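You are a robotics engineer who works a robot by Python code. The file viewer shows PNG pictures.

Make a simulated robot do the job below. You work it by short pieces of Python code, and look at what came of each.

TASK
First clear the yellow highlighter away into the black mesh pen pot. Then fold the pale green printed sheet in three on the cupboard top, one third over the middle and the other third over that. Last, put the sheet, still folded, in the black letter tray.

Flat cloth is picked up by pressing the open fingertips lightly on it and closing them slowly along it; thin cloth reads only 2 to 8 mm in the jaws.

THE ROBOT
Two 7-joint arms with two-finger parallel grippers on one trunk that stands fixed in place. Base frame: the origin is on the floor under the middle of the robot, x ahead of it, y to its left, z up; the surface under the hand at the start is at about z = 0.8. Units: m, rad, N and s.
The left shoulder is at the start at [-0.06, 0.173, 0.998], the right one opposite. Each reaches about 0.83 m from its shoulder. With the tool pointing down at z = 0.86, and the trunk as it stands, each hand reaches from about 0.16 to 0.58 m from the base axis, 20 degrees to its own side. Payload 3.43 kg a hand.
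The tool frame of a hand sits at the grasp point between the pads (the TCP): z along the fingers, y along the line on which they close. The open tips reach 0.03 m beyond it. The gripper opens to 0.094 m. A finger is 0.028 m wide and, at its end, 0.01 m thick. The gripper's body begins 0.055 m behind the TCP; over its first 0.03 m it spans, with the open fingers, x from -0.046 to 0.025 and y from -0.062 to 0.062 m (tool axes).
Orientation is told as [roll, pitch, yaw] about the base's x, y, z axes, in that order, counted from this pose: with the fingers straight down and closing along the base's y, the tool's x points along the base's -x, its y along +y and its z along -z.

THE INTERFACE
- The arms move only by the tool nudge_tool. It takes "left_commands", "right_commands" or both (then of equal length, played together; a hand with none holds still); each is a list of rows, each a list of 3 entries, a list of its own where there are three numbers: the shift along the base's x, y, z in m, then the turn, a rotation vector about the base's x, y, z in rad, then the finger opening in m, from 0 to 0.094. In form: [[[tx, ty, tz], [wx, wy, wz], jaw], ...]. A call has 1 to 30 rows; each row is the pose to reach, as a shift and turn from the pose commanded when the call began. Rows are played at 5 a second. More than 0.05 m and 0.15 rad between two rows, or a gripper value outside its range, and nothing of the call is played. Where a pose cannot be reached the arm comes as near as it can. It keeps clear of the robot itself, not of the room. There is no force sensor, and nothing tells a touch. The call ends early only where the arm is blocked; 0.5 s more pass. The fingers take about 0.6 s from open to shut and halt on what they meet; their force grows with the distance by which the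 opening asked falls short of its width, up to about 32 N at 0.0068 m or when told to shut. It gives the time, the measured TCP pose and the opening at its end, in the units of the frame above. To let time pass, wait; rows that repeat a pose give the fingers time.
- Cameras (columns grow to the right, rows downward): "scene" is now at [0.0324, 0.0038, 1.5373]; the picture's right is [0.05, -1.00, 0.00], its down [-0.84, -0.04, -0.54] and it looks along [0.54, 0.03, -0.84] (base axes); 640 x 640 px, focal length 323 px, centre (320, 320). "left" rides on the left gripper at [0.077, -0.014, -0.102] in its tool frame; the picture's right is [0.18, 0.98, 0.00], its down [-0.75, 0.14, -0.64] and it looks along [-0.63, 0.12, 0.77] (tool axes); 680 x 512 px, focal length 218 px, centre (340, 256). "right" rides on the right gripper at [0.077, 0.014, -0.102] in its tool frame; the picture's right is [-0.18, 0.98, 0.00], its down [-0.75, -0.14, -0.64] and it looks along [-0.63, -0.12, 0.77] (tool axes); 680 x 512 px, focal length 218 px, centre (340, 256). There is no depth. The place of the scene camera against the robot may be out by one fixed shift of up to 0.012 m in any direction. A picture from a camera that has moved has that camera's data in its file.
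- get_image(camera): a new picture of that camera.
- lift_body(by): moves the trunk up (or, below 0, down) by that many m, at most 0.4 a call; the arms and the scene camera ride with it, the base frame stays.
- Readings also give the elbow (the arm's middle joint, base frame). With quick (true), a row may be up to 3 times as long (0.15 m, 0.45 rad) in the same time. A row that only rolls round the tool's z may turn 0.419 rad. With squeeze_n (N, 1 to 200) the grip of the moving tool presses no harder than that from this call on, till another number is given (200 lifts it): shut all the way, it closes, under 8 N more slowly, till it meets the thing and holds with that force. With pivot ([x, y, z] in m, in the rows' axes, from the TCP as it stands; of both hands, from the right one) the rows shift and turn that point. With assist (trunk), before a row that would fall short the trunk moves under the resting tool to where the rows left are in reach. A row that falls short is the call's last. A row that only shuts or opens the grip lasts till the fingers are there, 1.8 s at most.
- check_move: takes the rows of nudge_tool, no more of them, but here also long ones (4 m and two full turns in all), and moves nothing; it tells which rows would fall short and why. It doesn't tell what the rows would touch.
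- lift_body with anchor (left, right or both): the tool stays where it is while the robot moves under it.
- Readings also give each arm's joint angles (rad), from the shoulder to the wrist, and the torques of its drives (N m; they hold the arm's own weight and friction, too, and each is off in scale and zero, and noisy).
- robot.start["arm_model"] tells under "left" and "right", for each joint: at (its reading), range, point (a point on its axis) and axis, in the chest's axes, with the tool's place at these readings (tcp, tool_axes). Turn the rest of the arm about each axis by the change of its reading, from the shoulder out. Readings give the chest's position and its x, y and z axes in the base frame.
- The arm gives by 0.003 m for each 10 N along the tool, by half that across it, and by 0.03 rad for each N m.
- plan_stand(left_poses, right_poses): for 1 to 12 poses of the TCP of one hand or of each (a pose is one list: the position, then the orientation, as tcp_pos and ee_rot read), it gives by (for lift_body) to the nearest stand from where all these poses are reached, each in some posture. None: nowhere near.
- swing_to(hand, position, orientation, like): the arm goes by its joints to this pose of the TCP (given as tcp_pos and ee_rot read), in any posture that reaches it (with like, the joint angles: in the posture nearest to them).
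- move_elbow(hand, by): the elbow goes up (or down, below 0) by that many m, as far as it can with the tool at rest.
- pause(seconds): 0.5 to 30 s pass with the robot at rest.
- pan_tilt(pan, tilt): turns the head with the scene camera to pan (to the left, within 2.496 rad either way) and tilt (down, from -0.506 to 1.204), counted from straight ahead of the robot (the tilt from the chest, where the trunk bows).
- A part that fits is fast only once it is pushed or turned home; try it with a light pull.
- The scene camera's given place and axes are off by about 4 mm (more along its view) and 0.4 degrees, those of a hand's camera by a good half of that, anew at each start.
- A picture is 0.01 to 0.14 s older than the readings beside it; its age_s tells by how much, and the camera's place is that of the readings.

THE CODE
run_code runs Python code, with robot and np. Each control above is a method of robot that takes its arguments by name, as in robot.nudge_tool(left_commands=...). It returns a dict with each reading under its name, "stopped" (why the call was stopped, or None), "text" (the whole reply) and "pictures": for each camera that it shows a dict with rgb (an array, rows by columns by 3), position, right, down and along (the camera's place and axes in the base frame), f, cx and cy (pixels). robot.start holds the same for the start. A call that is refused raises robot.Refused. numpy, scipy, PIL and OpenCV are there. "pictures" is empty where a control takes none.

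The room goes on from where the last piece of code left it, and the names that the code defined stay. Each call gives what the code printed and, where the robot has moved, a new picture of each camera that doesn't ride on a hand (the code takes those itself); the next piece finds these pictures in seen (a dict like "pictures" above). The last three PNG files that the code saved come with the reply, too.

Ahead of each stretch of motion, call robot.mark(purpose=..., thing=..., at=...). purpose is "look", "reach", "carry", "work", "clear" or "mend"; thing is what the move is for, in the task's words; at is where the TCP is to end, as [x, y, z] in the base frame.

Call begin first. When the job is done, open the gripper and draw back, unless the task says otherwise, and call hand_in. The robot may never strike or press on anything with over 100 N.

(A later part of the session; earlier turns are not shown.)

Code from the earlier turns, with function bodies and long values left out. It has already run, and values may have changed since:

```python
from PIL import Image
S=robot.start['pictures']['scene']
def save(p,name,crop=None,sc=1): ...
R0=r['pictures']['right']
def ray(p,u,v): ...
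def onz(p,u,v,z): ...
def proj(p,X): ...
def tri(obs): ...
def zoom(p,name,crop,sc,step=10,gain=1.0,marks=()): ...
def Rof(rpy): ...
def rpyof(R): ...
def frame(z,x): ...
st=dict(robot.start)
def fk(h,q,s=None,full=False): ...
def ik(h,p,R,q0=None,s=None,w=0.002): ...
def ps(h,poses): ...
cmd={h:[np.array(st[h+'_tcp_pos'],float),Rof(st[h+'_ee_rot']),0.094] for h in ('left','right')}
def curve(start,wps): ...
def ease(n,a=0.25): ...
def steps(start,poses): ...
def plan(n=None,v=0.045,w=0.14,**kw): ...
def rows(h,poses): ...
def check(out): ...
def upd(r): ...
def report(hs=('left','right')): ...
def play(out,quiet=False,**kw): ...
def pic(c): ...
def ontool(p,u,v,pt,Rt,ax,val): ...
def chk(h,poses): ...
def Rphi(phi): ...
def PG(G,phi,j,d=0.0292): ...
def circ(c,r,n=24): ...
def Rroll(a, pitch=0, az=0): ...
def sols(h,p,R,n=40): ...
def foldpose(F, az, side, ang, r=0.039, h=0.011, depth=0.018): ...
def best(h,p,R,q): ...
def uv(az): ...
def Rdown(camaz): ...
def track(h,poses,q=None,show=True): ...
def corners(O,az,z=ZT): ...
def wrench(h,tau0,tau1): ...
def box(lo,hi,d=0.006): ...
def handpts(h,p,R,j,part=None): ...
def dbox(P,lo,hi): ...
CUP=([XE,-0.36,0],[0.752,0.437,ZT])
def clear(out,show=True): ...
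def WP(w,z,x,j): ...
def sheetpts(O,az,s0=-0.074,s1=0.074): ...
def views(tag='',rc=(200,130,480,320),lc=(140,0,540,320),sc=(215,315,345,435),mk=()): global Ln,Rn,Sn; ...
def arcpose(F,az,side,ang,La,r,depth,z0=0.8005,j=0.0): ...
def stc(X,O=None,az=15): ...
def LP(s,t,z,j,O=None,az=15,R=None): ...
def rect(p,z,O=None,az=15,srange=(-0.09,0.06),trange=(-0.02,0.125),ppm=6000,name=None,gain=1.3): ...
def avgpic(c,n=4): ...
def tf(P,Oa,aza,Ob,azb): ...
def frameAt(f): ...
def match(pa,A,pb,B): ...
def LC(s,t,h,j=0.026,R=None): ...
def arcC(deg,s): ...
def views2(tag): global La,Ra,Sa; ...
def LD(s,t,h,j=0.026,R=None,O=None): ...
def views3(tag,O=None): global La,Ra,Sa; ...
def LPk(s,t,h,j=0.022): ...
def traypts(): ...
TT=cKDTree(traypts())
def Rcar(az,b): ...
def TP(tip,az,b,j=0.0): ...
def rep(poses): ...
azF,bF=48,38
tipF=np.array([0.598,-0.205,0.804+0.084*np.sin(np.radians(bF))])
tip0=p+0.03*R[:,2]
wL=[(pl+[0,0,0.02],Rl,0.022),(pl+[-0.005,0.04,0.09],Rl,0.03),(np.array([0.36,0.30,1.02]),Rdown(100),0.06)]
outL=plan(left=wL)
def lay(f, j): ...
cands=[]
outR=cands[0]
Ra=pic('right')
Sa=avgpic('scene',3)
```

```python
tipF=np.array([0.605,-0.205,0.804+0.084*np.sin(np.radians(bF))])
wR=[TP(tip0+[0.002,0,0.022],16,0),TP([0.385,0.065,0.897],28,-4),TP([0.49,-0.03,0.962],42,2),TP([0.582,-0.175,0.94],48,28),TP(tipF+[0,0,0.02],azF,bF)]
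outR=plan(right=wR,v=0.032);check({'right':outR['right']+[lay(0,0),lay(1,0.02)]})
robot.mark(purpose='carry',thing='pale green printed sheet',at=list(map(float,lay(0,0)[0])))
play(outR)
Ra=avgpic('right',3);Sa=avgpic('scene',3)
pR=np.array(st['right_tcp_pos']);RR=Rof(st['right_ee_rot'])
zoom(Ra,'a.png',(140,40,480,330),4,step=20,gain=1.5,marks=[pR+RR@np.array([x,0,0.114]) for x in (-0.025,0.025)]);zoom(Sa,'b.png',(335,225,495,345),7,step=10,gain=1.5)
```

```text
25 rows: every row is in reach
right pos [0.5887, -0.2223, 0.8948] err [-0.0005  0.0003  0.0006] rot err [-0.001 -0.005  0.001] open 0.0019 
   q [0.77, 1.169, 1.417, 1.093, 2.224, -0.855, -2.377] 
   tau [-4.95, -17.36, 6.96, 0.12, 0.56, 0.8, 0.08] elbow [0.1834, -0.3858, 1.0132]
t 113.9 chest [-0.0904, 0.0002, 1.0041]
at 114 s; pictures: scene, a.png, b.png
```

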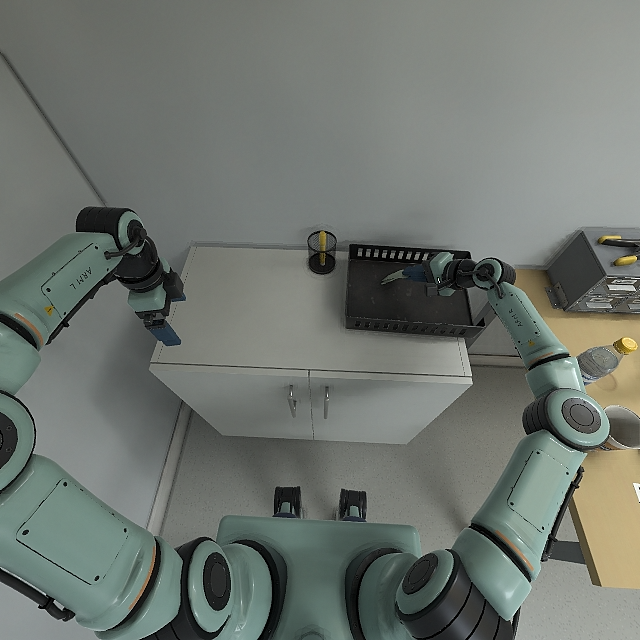

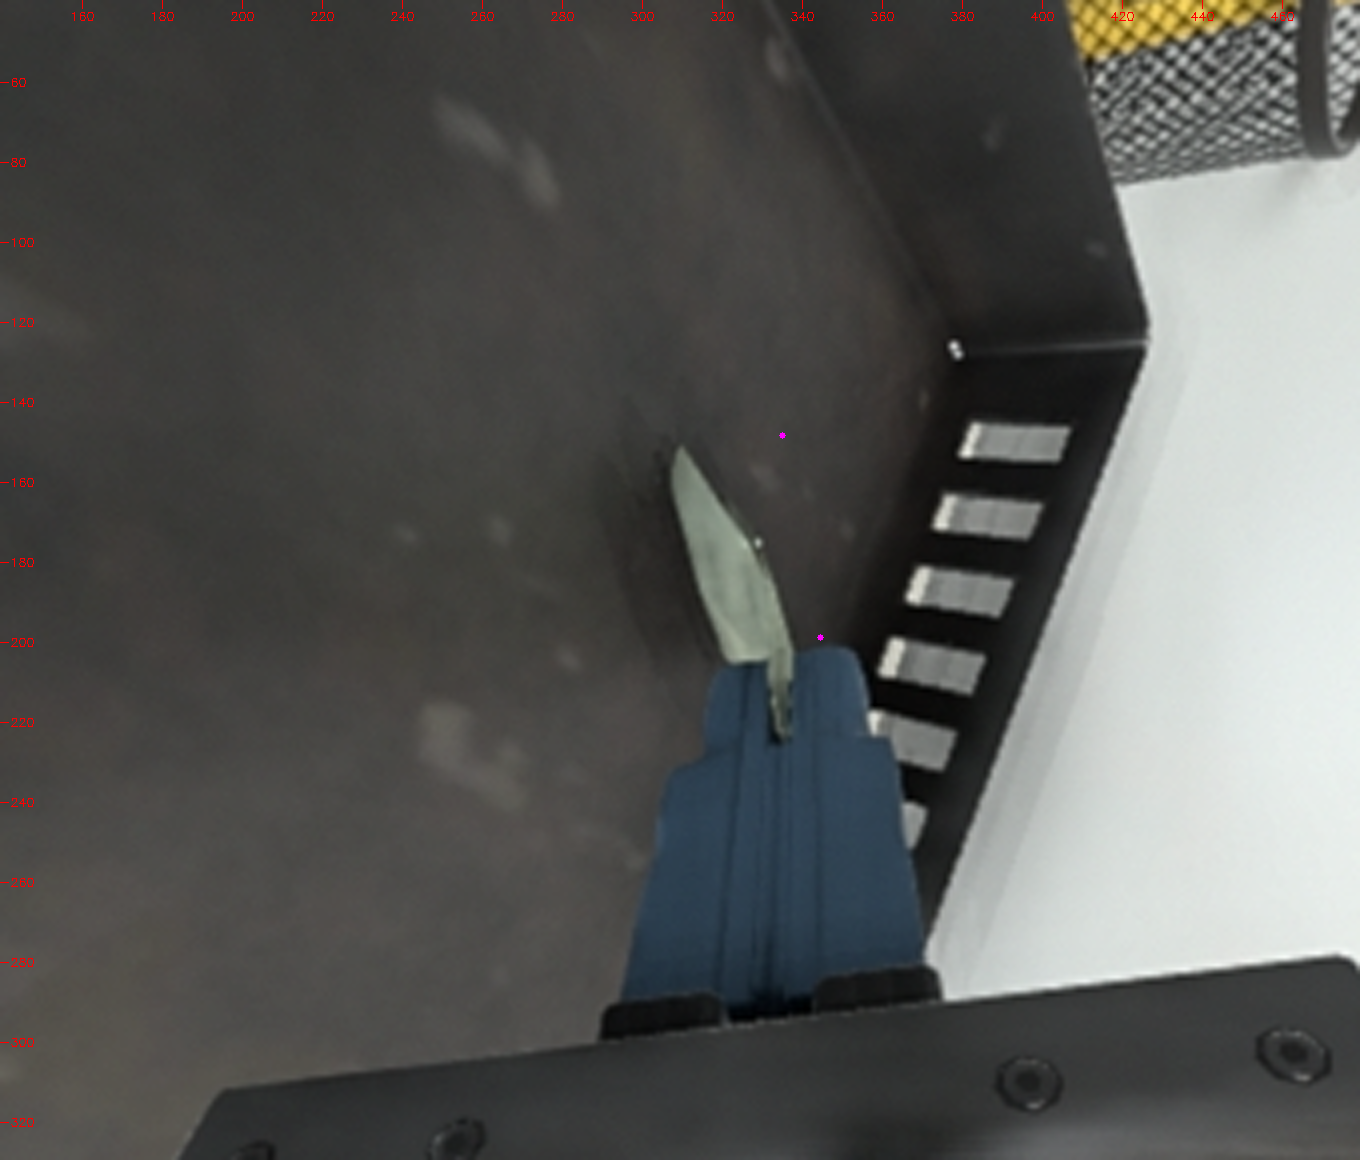

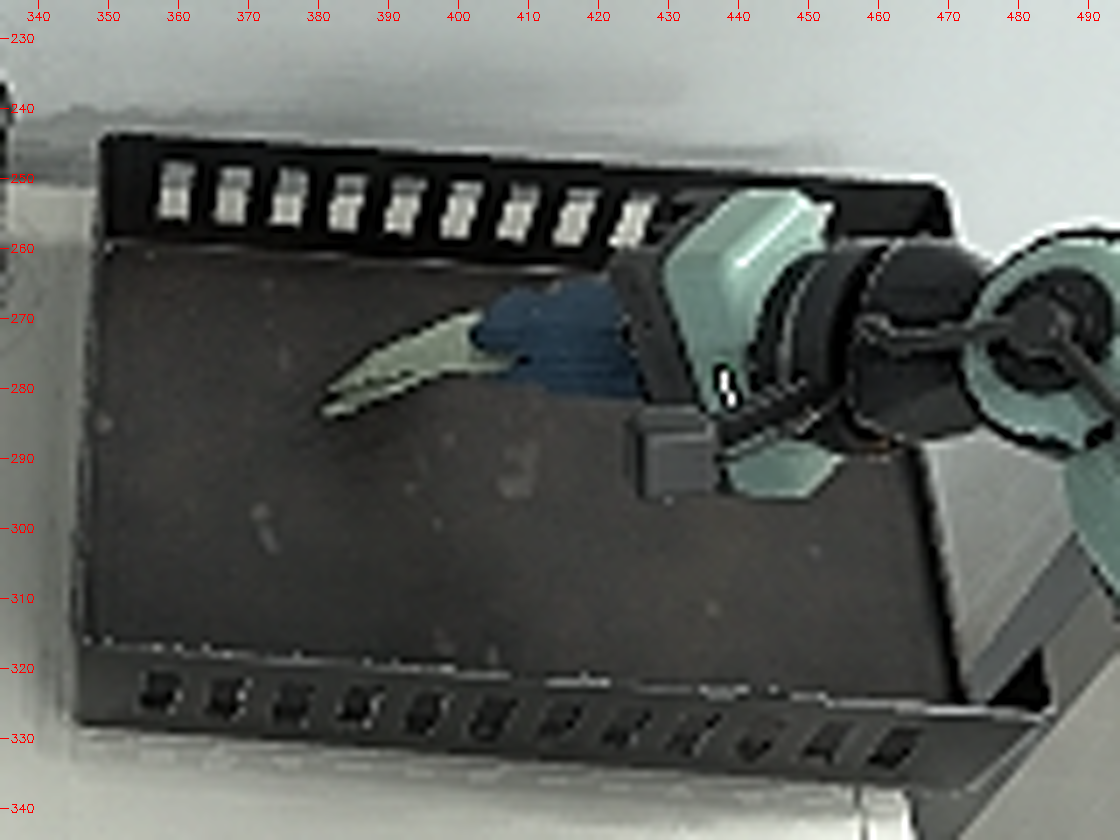

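```python
print('far corner',tri([(Ra,310,151),(Sa,380.3,283.3)]))
print('floor',tri([(Ra,273,83),(Sa,372,297.7),(R0,362.7,235)]),tri([(Ra,257,71),(Sa,373,302),(R0,361.3,230.5)]),tri([(Ra,378,126.5),(Sa,349.8,260)]))
print('rim',tri([(Ra,426,124),(Sa,349,243.5)]))
print('tip',pR+0.03*RR[:,2])
```

```text
far corner (array([ 0.61764741, -0.14936595,  0.80957622]), [array([0.7, 0.3]), array([-0. ,  0.2])])
floor (array([ 0.56975864, -0.12506431,  0.8027396 ]), [array([-0.3, -0.1]), array([0.1, 0.3]), array([0.2, 0.4])]) (array([ 0.55670961, -0.12713879,  0.80153074]), [array([-1.4, -0.5]), array([-0.1,  0. ]), array([0.1, 0.4])]) (array([ 0.70985593, -0.0622691 ,  0.80437966]), [array([-0.3, -0.3]), array([ 0. , -0.1])])
rim (array([ 0.72086116, -0.05522335,  0.86066757]), [array([0.2, 0.2]), array([-0.1,  0.1])])
tip [ 0.60458493 -0.20473131  0.87638777]
at 114 s; pictures: none, as the robot has not moved
```

```python
uF=uv(azF)[0];t0=np.array([0.619,-0.203,0]);ZF=0.8025
def LY(h,back,b,j): return TP(t0-back/1000*uF+[0,0,ZF+h/1000],azF,b,j)
o1=plan(right=[LY(69,0,38,0),LY(55,13.5,38,0),LY(42,22.5,38,0),LY(30,28.5,39,0)],v=0.009)['right']
o2=[LY(29,29,39,0.010),LY(28,29.5,40,0.016),LY(26,34,42,0.018),LY(24,42,44,0.018),LY(24,51,46,0.018),LY(27,59,48,0.018),LY(35,64,49,0.02)]
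check({'right':o1+o2})
print([round(TT.query(handpts('right',*P))[0].min()*1000) for P in o1+o2],[round(dbox(handpts('right',*P),*CUP)*1000) for P in o1+o2])
assert min(TT.query(handpts('right',*P))[0].min() for P in o1+o2)>0.008
play({'right':o1},quiet=True)
robot.mark(purpose='clear',thing='pale green printed sheet',at=list(map(float,o2[-1][0])))
play({'right':o2})
Ra=avgpic('right',3);Sa=avgpic('scene',3)
zoom(Ra,'a.png',(200,60,440,300),4,step=20,gain=1.4);zoom(Sa,'b.png',(335,225,495,345),7,step=10,gain=1.5)
```

```text
18 rows: every row is in reach
[52, 56, 58, 54, 47, 41, 35, 29, 25, 23, 22, 21, 22, 22, 21, 20, 20, 23] [68, 66, 64, 60, 54, 48, 42, 36, 31, 27, 25, 20, 17, 14, 13, 13, 17, 24]
right pos [0.5636, -0.2651, 0.8591] err [ 0.0006  0.0001 -0.001 ] rot err [0.003 0.001 0.   ] open 0.02 
   q [0.806, 1.127, 1.346, 1.094, 2.173, -0.969, -2.351] 
   tau [-4.26, -17.9, 7.2, -0.37, 0.59, 0.72, -0.02] elbow [0.175, -0.3951, 1.0245]
t 118.8 chest [-0.0903, 0.0002, 1.0041]
at 119 s; pictures: scene, a.png, b.png
```

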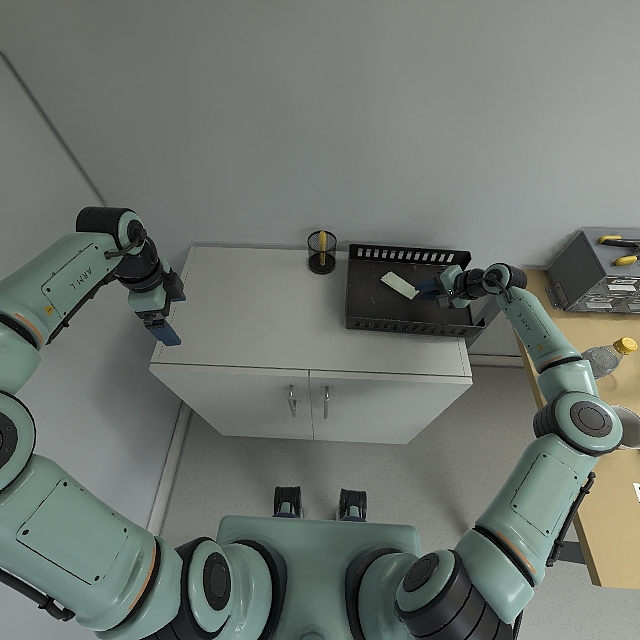

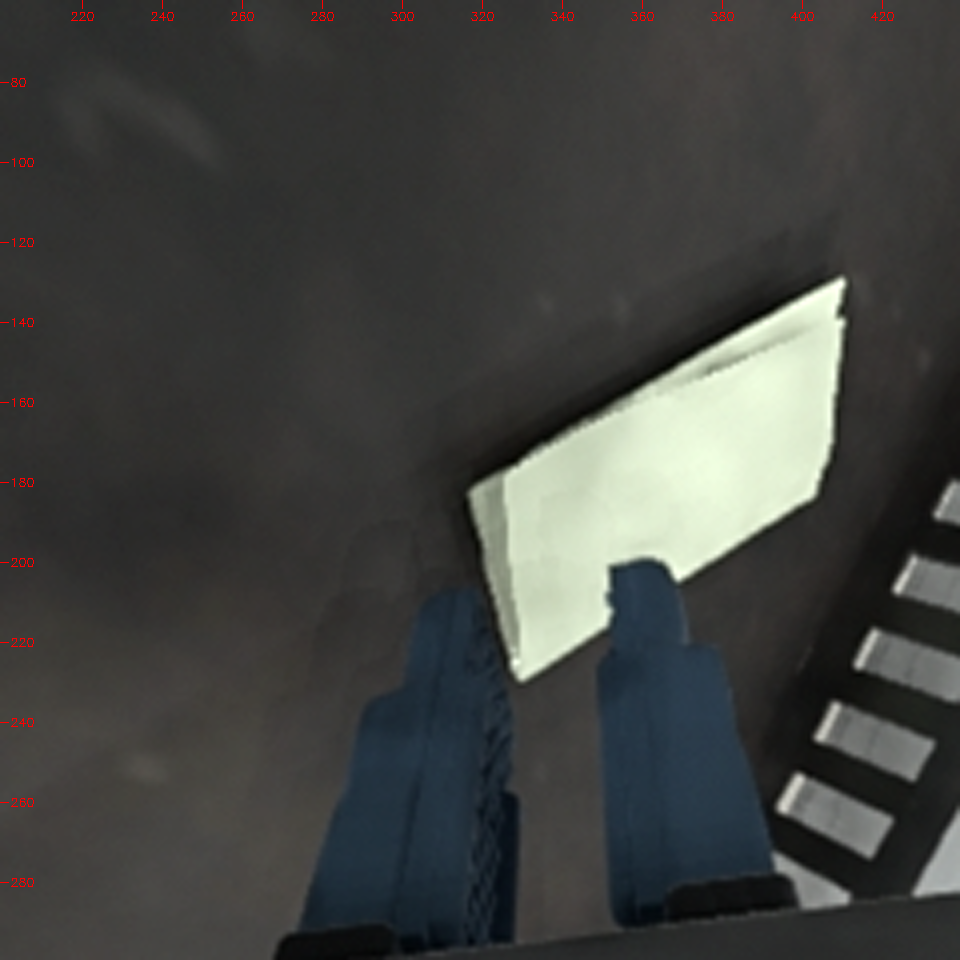

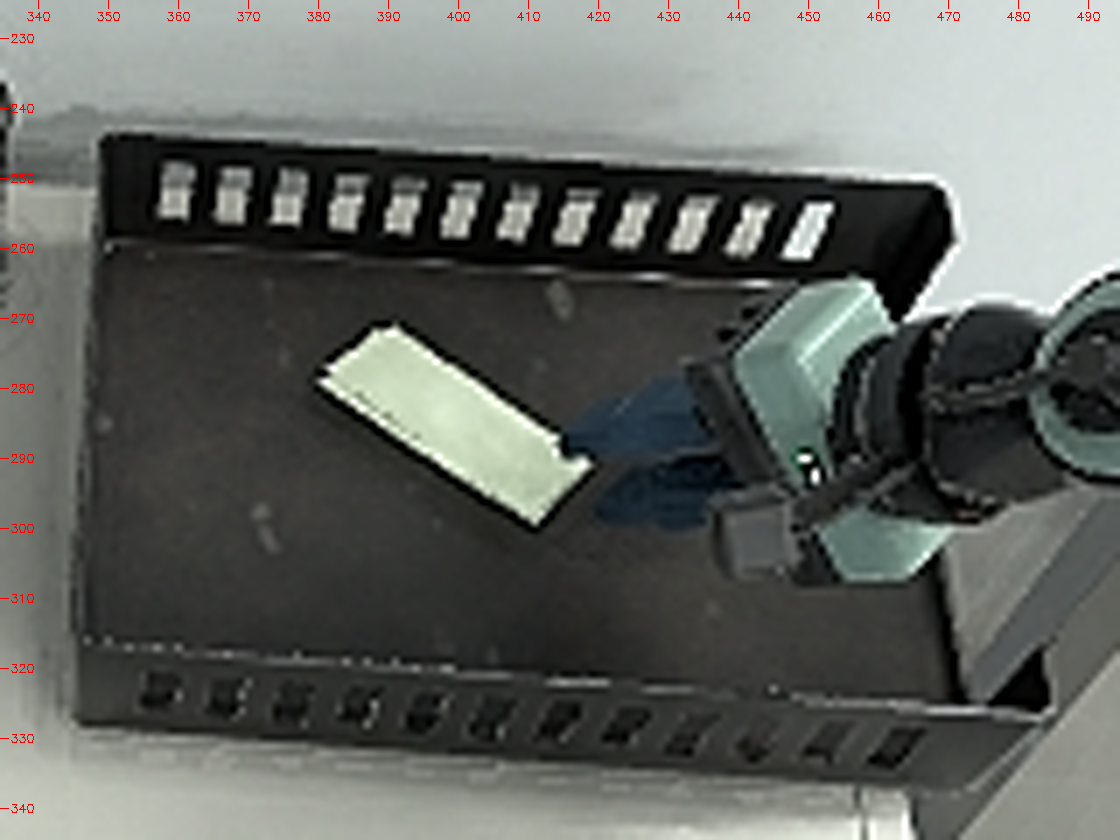

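```python
p,R,_=cmd['right']
out=plan(right=[(p+[-0.005,-0.005,0.06],R,0.03),(np.array([0.45,-0.27,1.03]),Rcar(48,55),0.094)])
check(out);d=[round(TT.query(handpts('right',*P))[0].min()*1000) for P in out['right']];print(d);assert min(d)>15
robot.mark(purpose='clear',thing='pale green printed sheet',at=list(map(float,out['right'][-1][0])))
play(out)
Rb=avgpic('right',3);Sb=avgpic('scene',4)
zoom(Sb,'a.png',(290,215,500,395),5,step=20,gain=1.4);zoom(Rb,'b.png',(240,40,520,280),4,step=20,gain=1.3)
c=[onz(Sa,*px,0.807) for px in ((379.5,279),(391,270.5),(419.5,290.5),(411,300.3))]
print(np.round(c,3),[round(np.linalg.norm(c[i]-c[(i+1)%4])*1000) for i in range(4)])
Image.fromarray(np.clip(np.abs(Sb['rgb'].astype(int)-S['rgb'].astype(int))*3,0,255).astype(np.uint8)).crop((120,200,640,480)).resize((1040,560)).save('c.png')
```

```text
7 rows: every row is in reach
[33, 53, 80, 84, 85, 99, 106]
right pos [0.4504, -0.2686, 1.0288] err [ 0.0004  0.0014 -0.0012] rot err [-0.003 -0.001  0.001] open 0.0939 
   q [1.15, 0.693, 1.614, 1.466, 2.379, -1.136, -2.145] 
   tau [-3.65, -13.02, 6.74, -3.08, 0.54, 0.58, -0.03] elbow [0.0794, -0.4192, 1.1524]
t 120.8 chest [-0.0898, -0.0001, 1.0022]
[[ 0.637 -0.148  0.807]
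 [ 0.671 -0.184  0.807]
 [ 0.6   -0.26   0.807]
 [ 0.564 -0.232  0.807]] [50, 104, 45, 111]
at 121 s; pictures: scene, a.png, b.png, c.png
```

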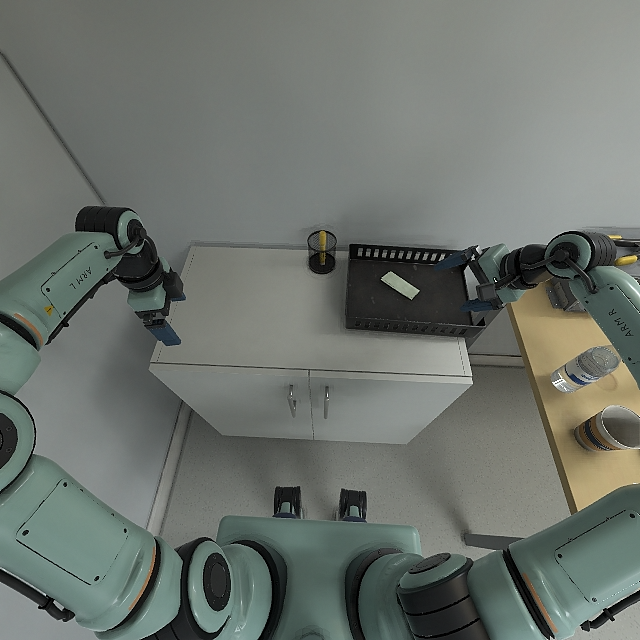

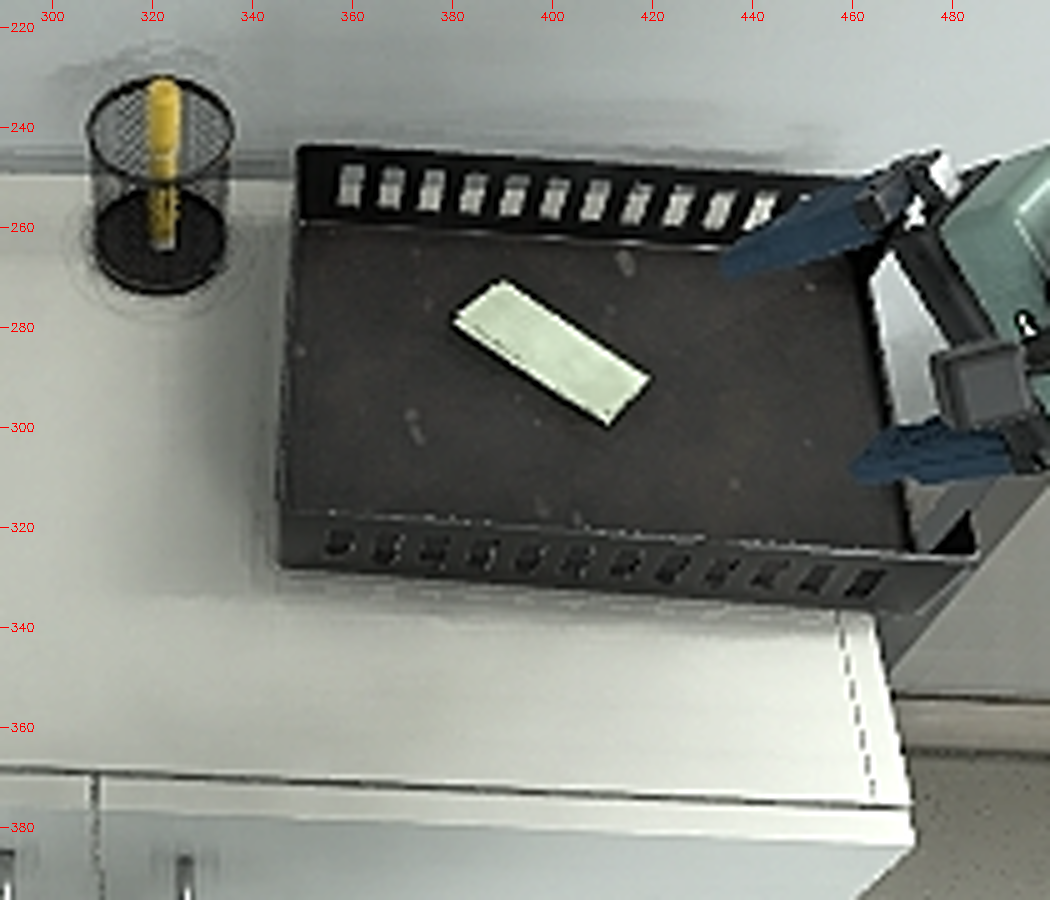

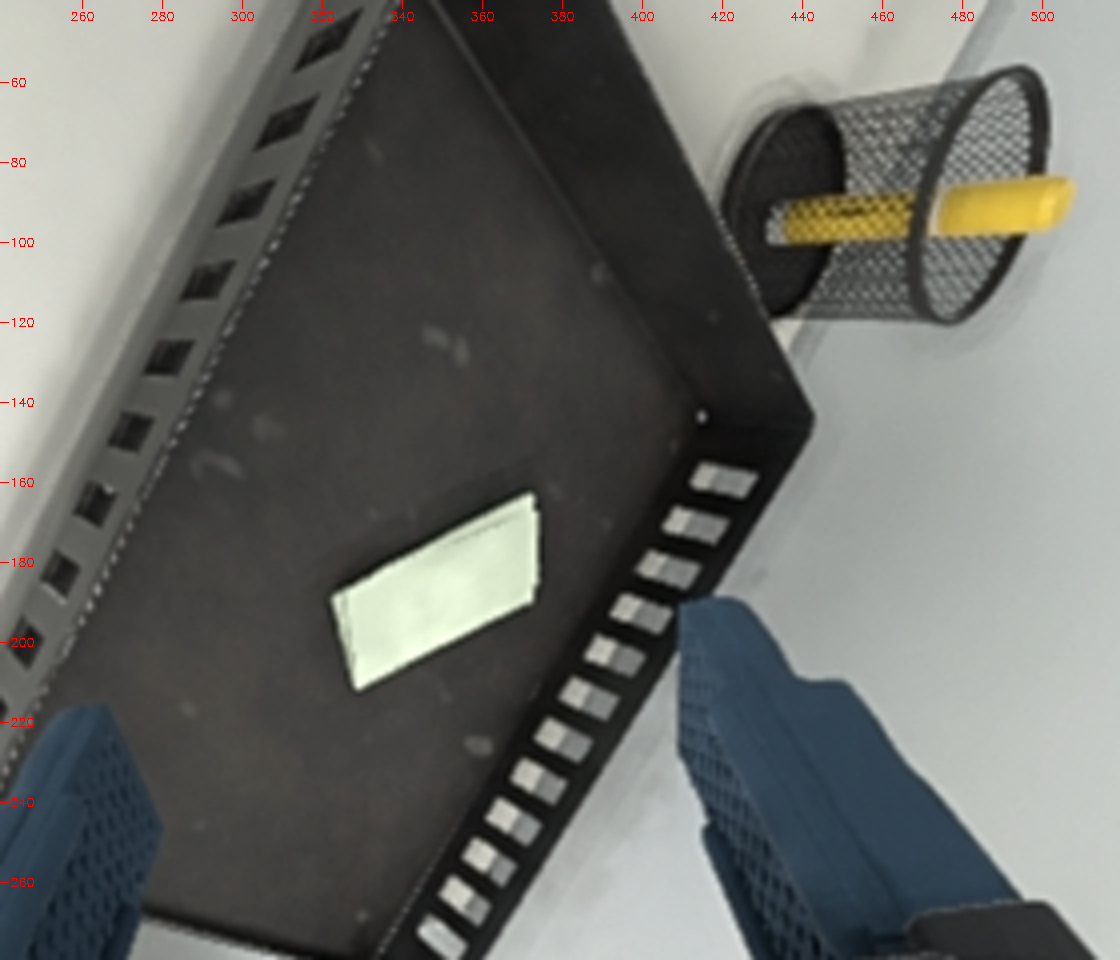

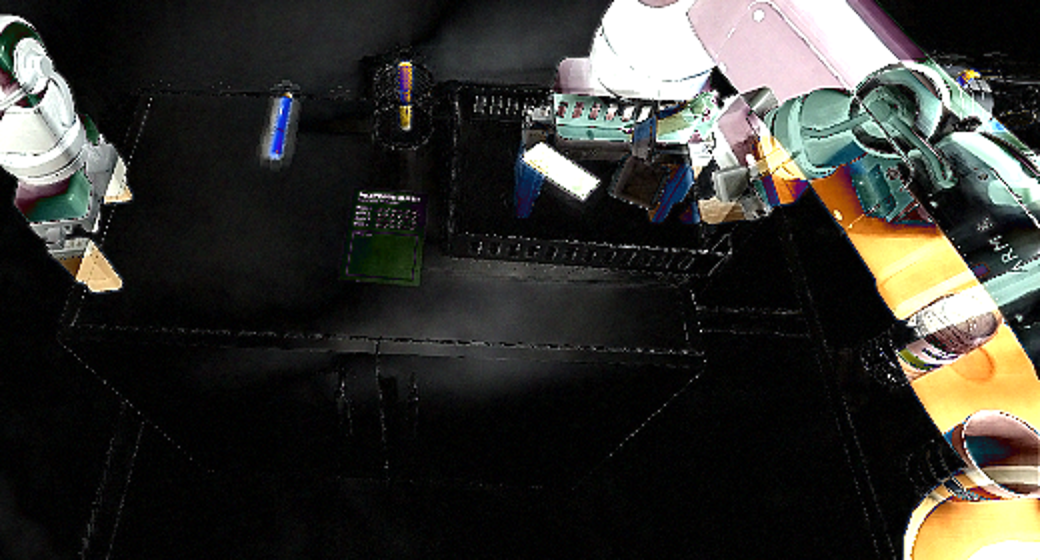

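Request:
hand_in()

```text
Handed in.
```

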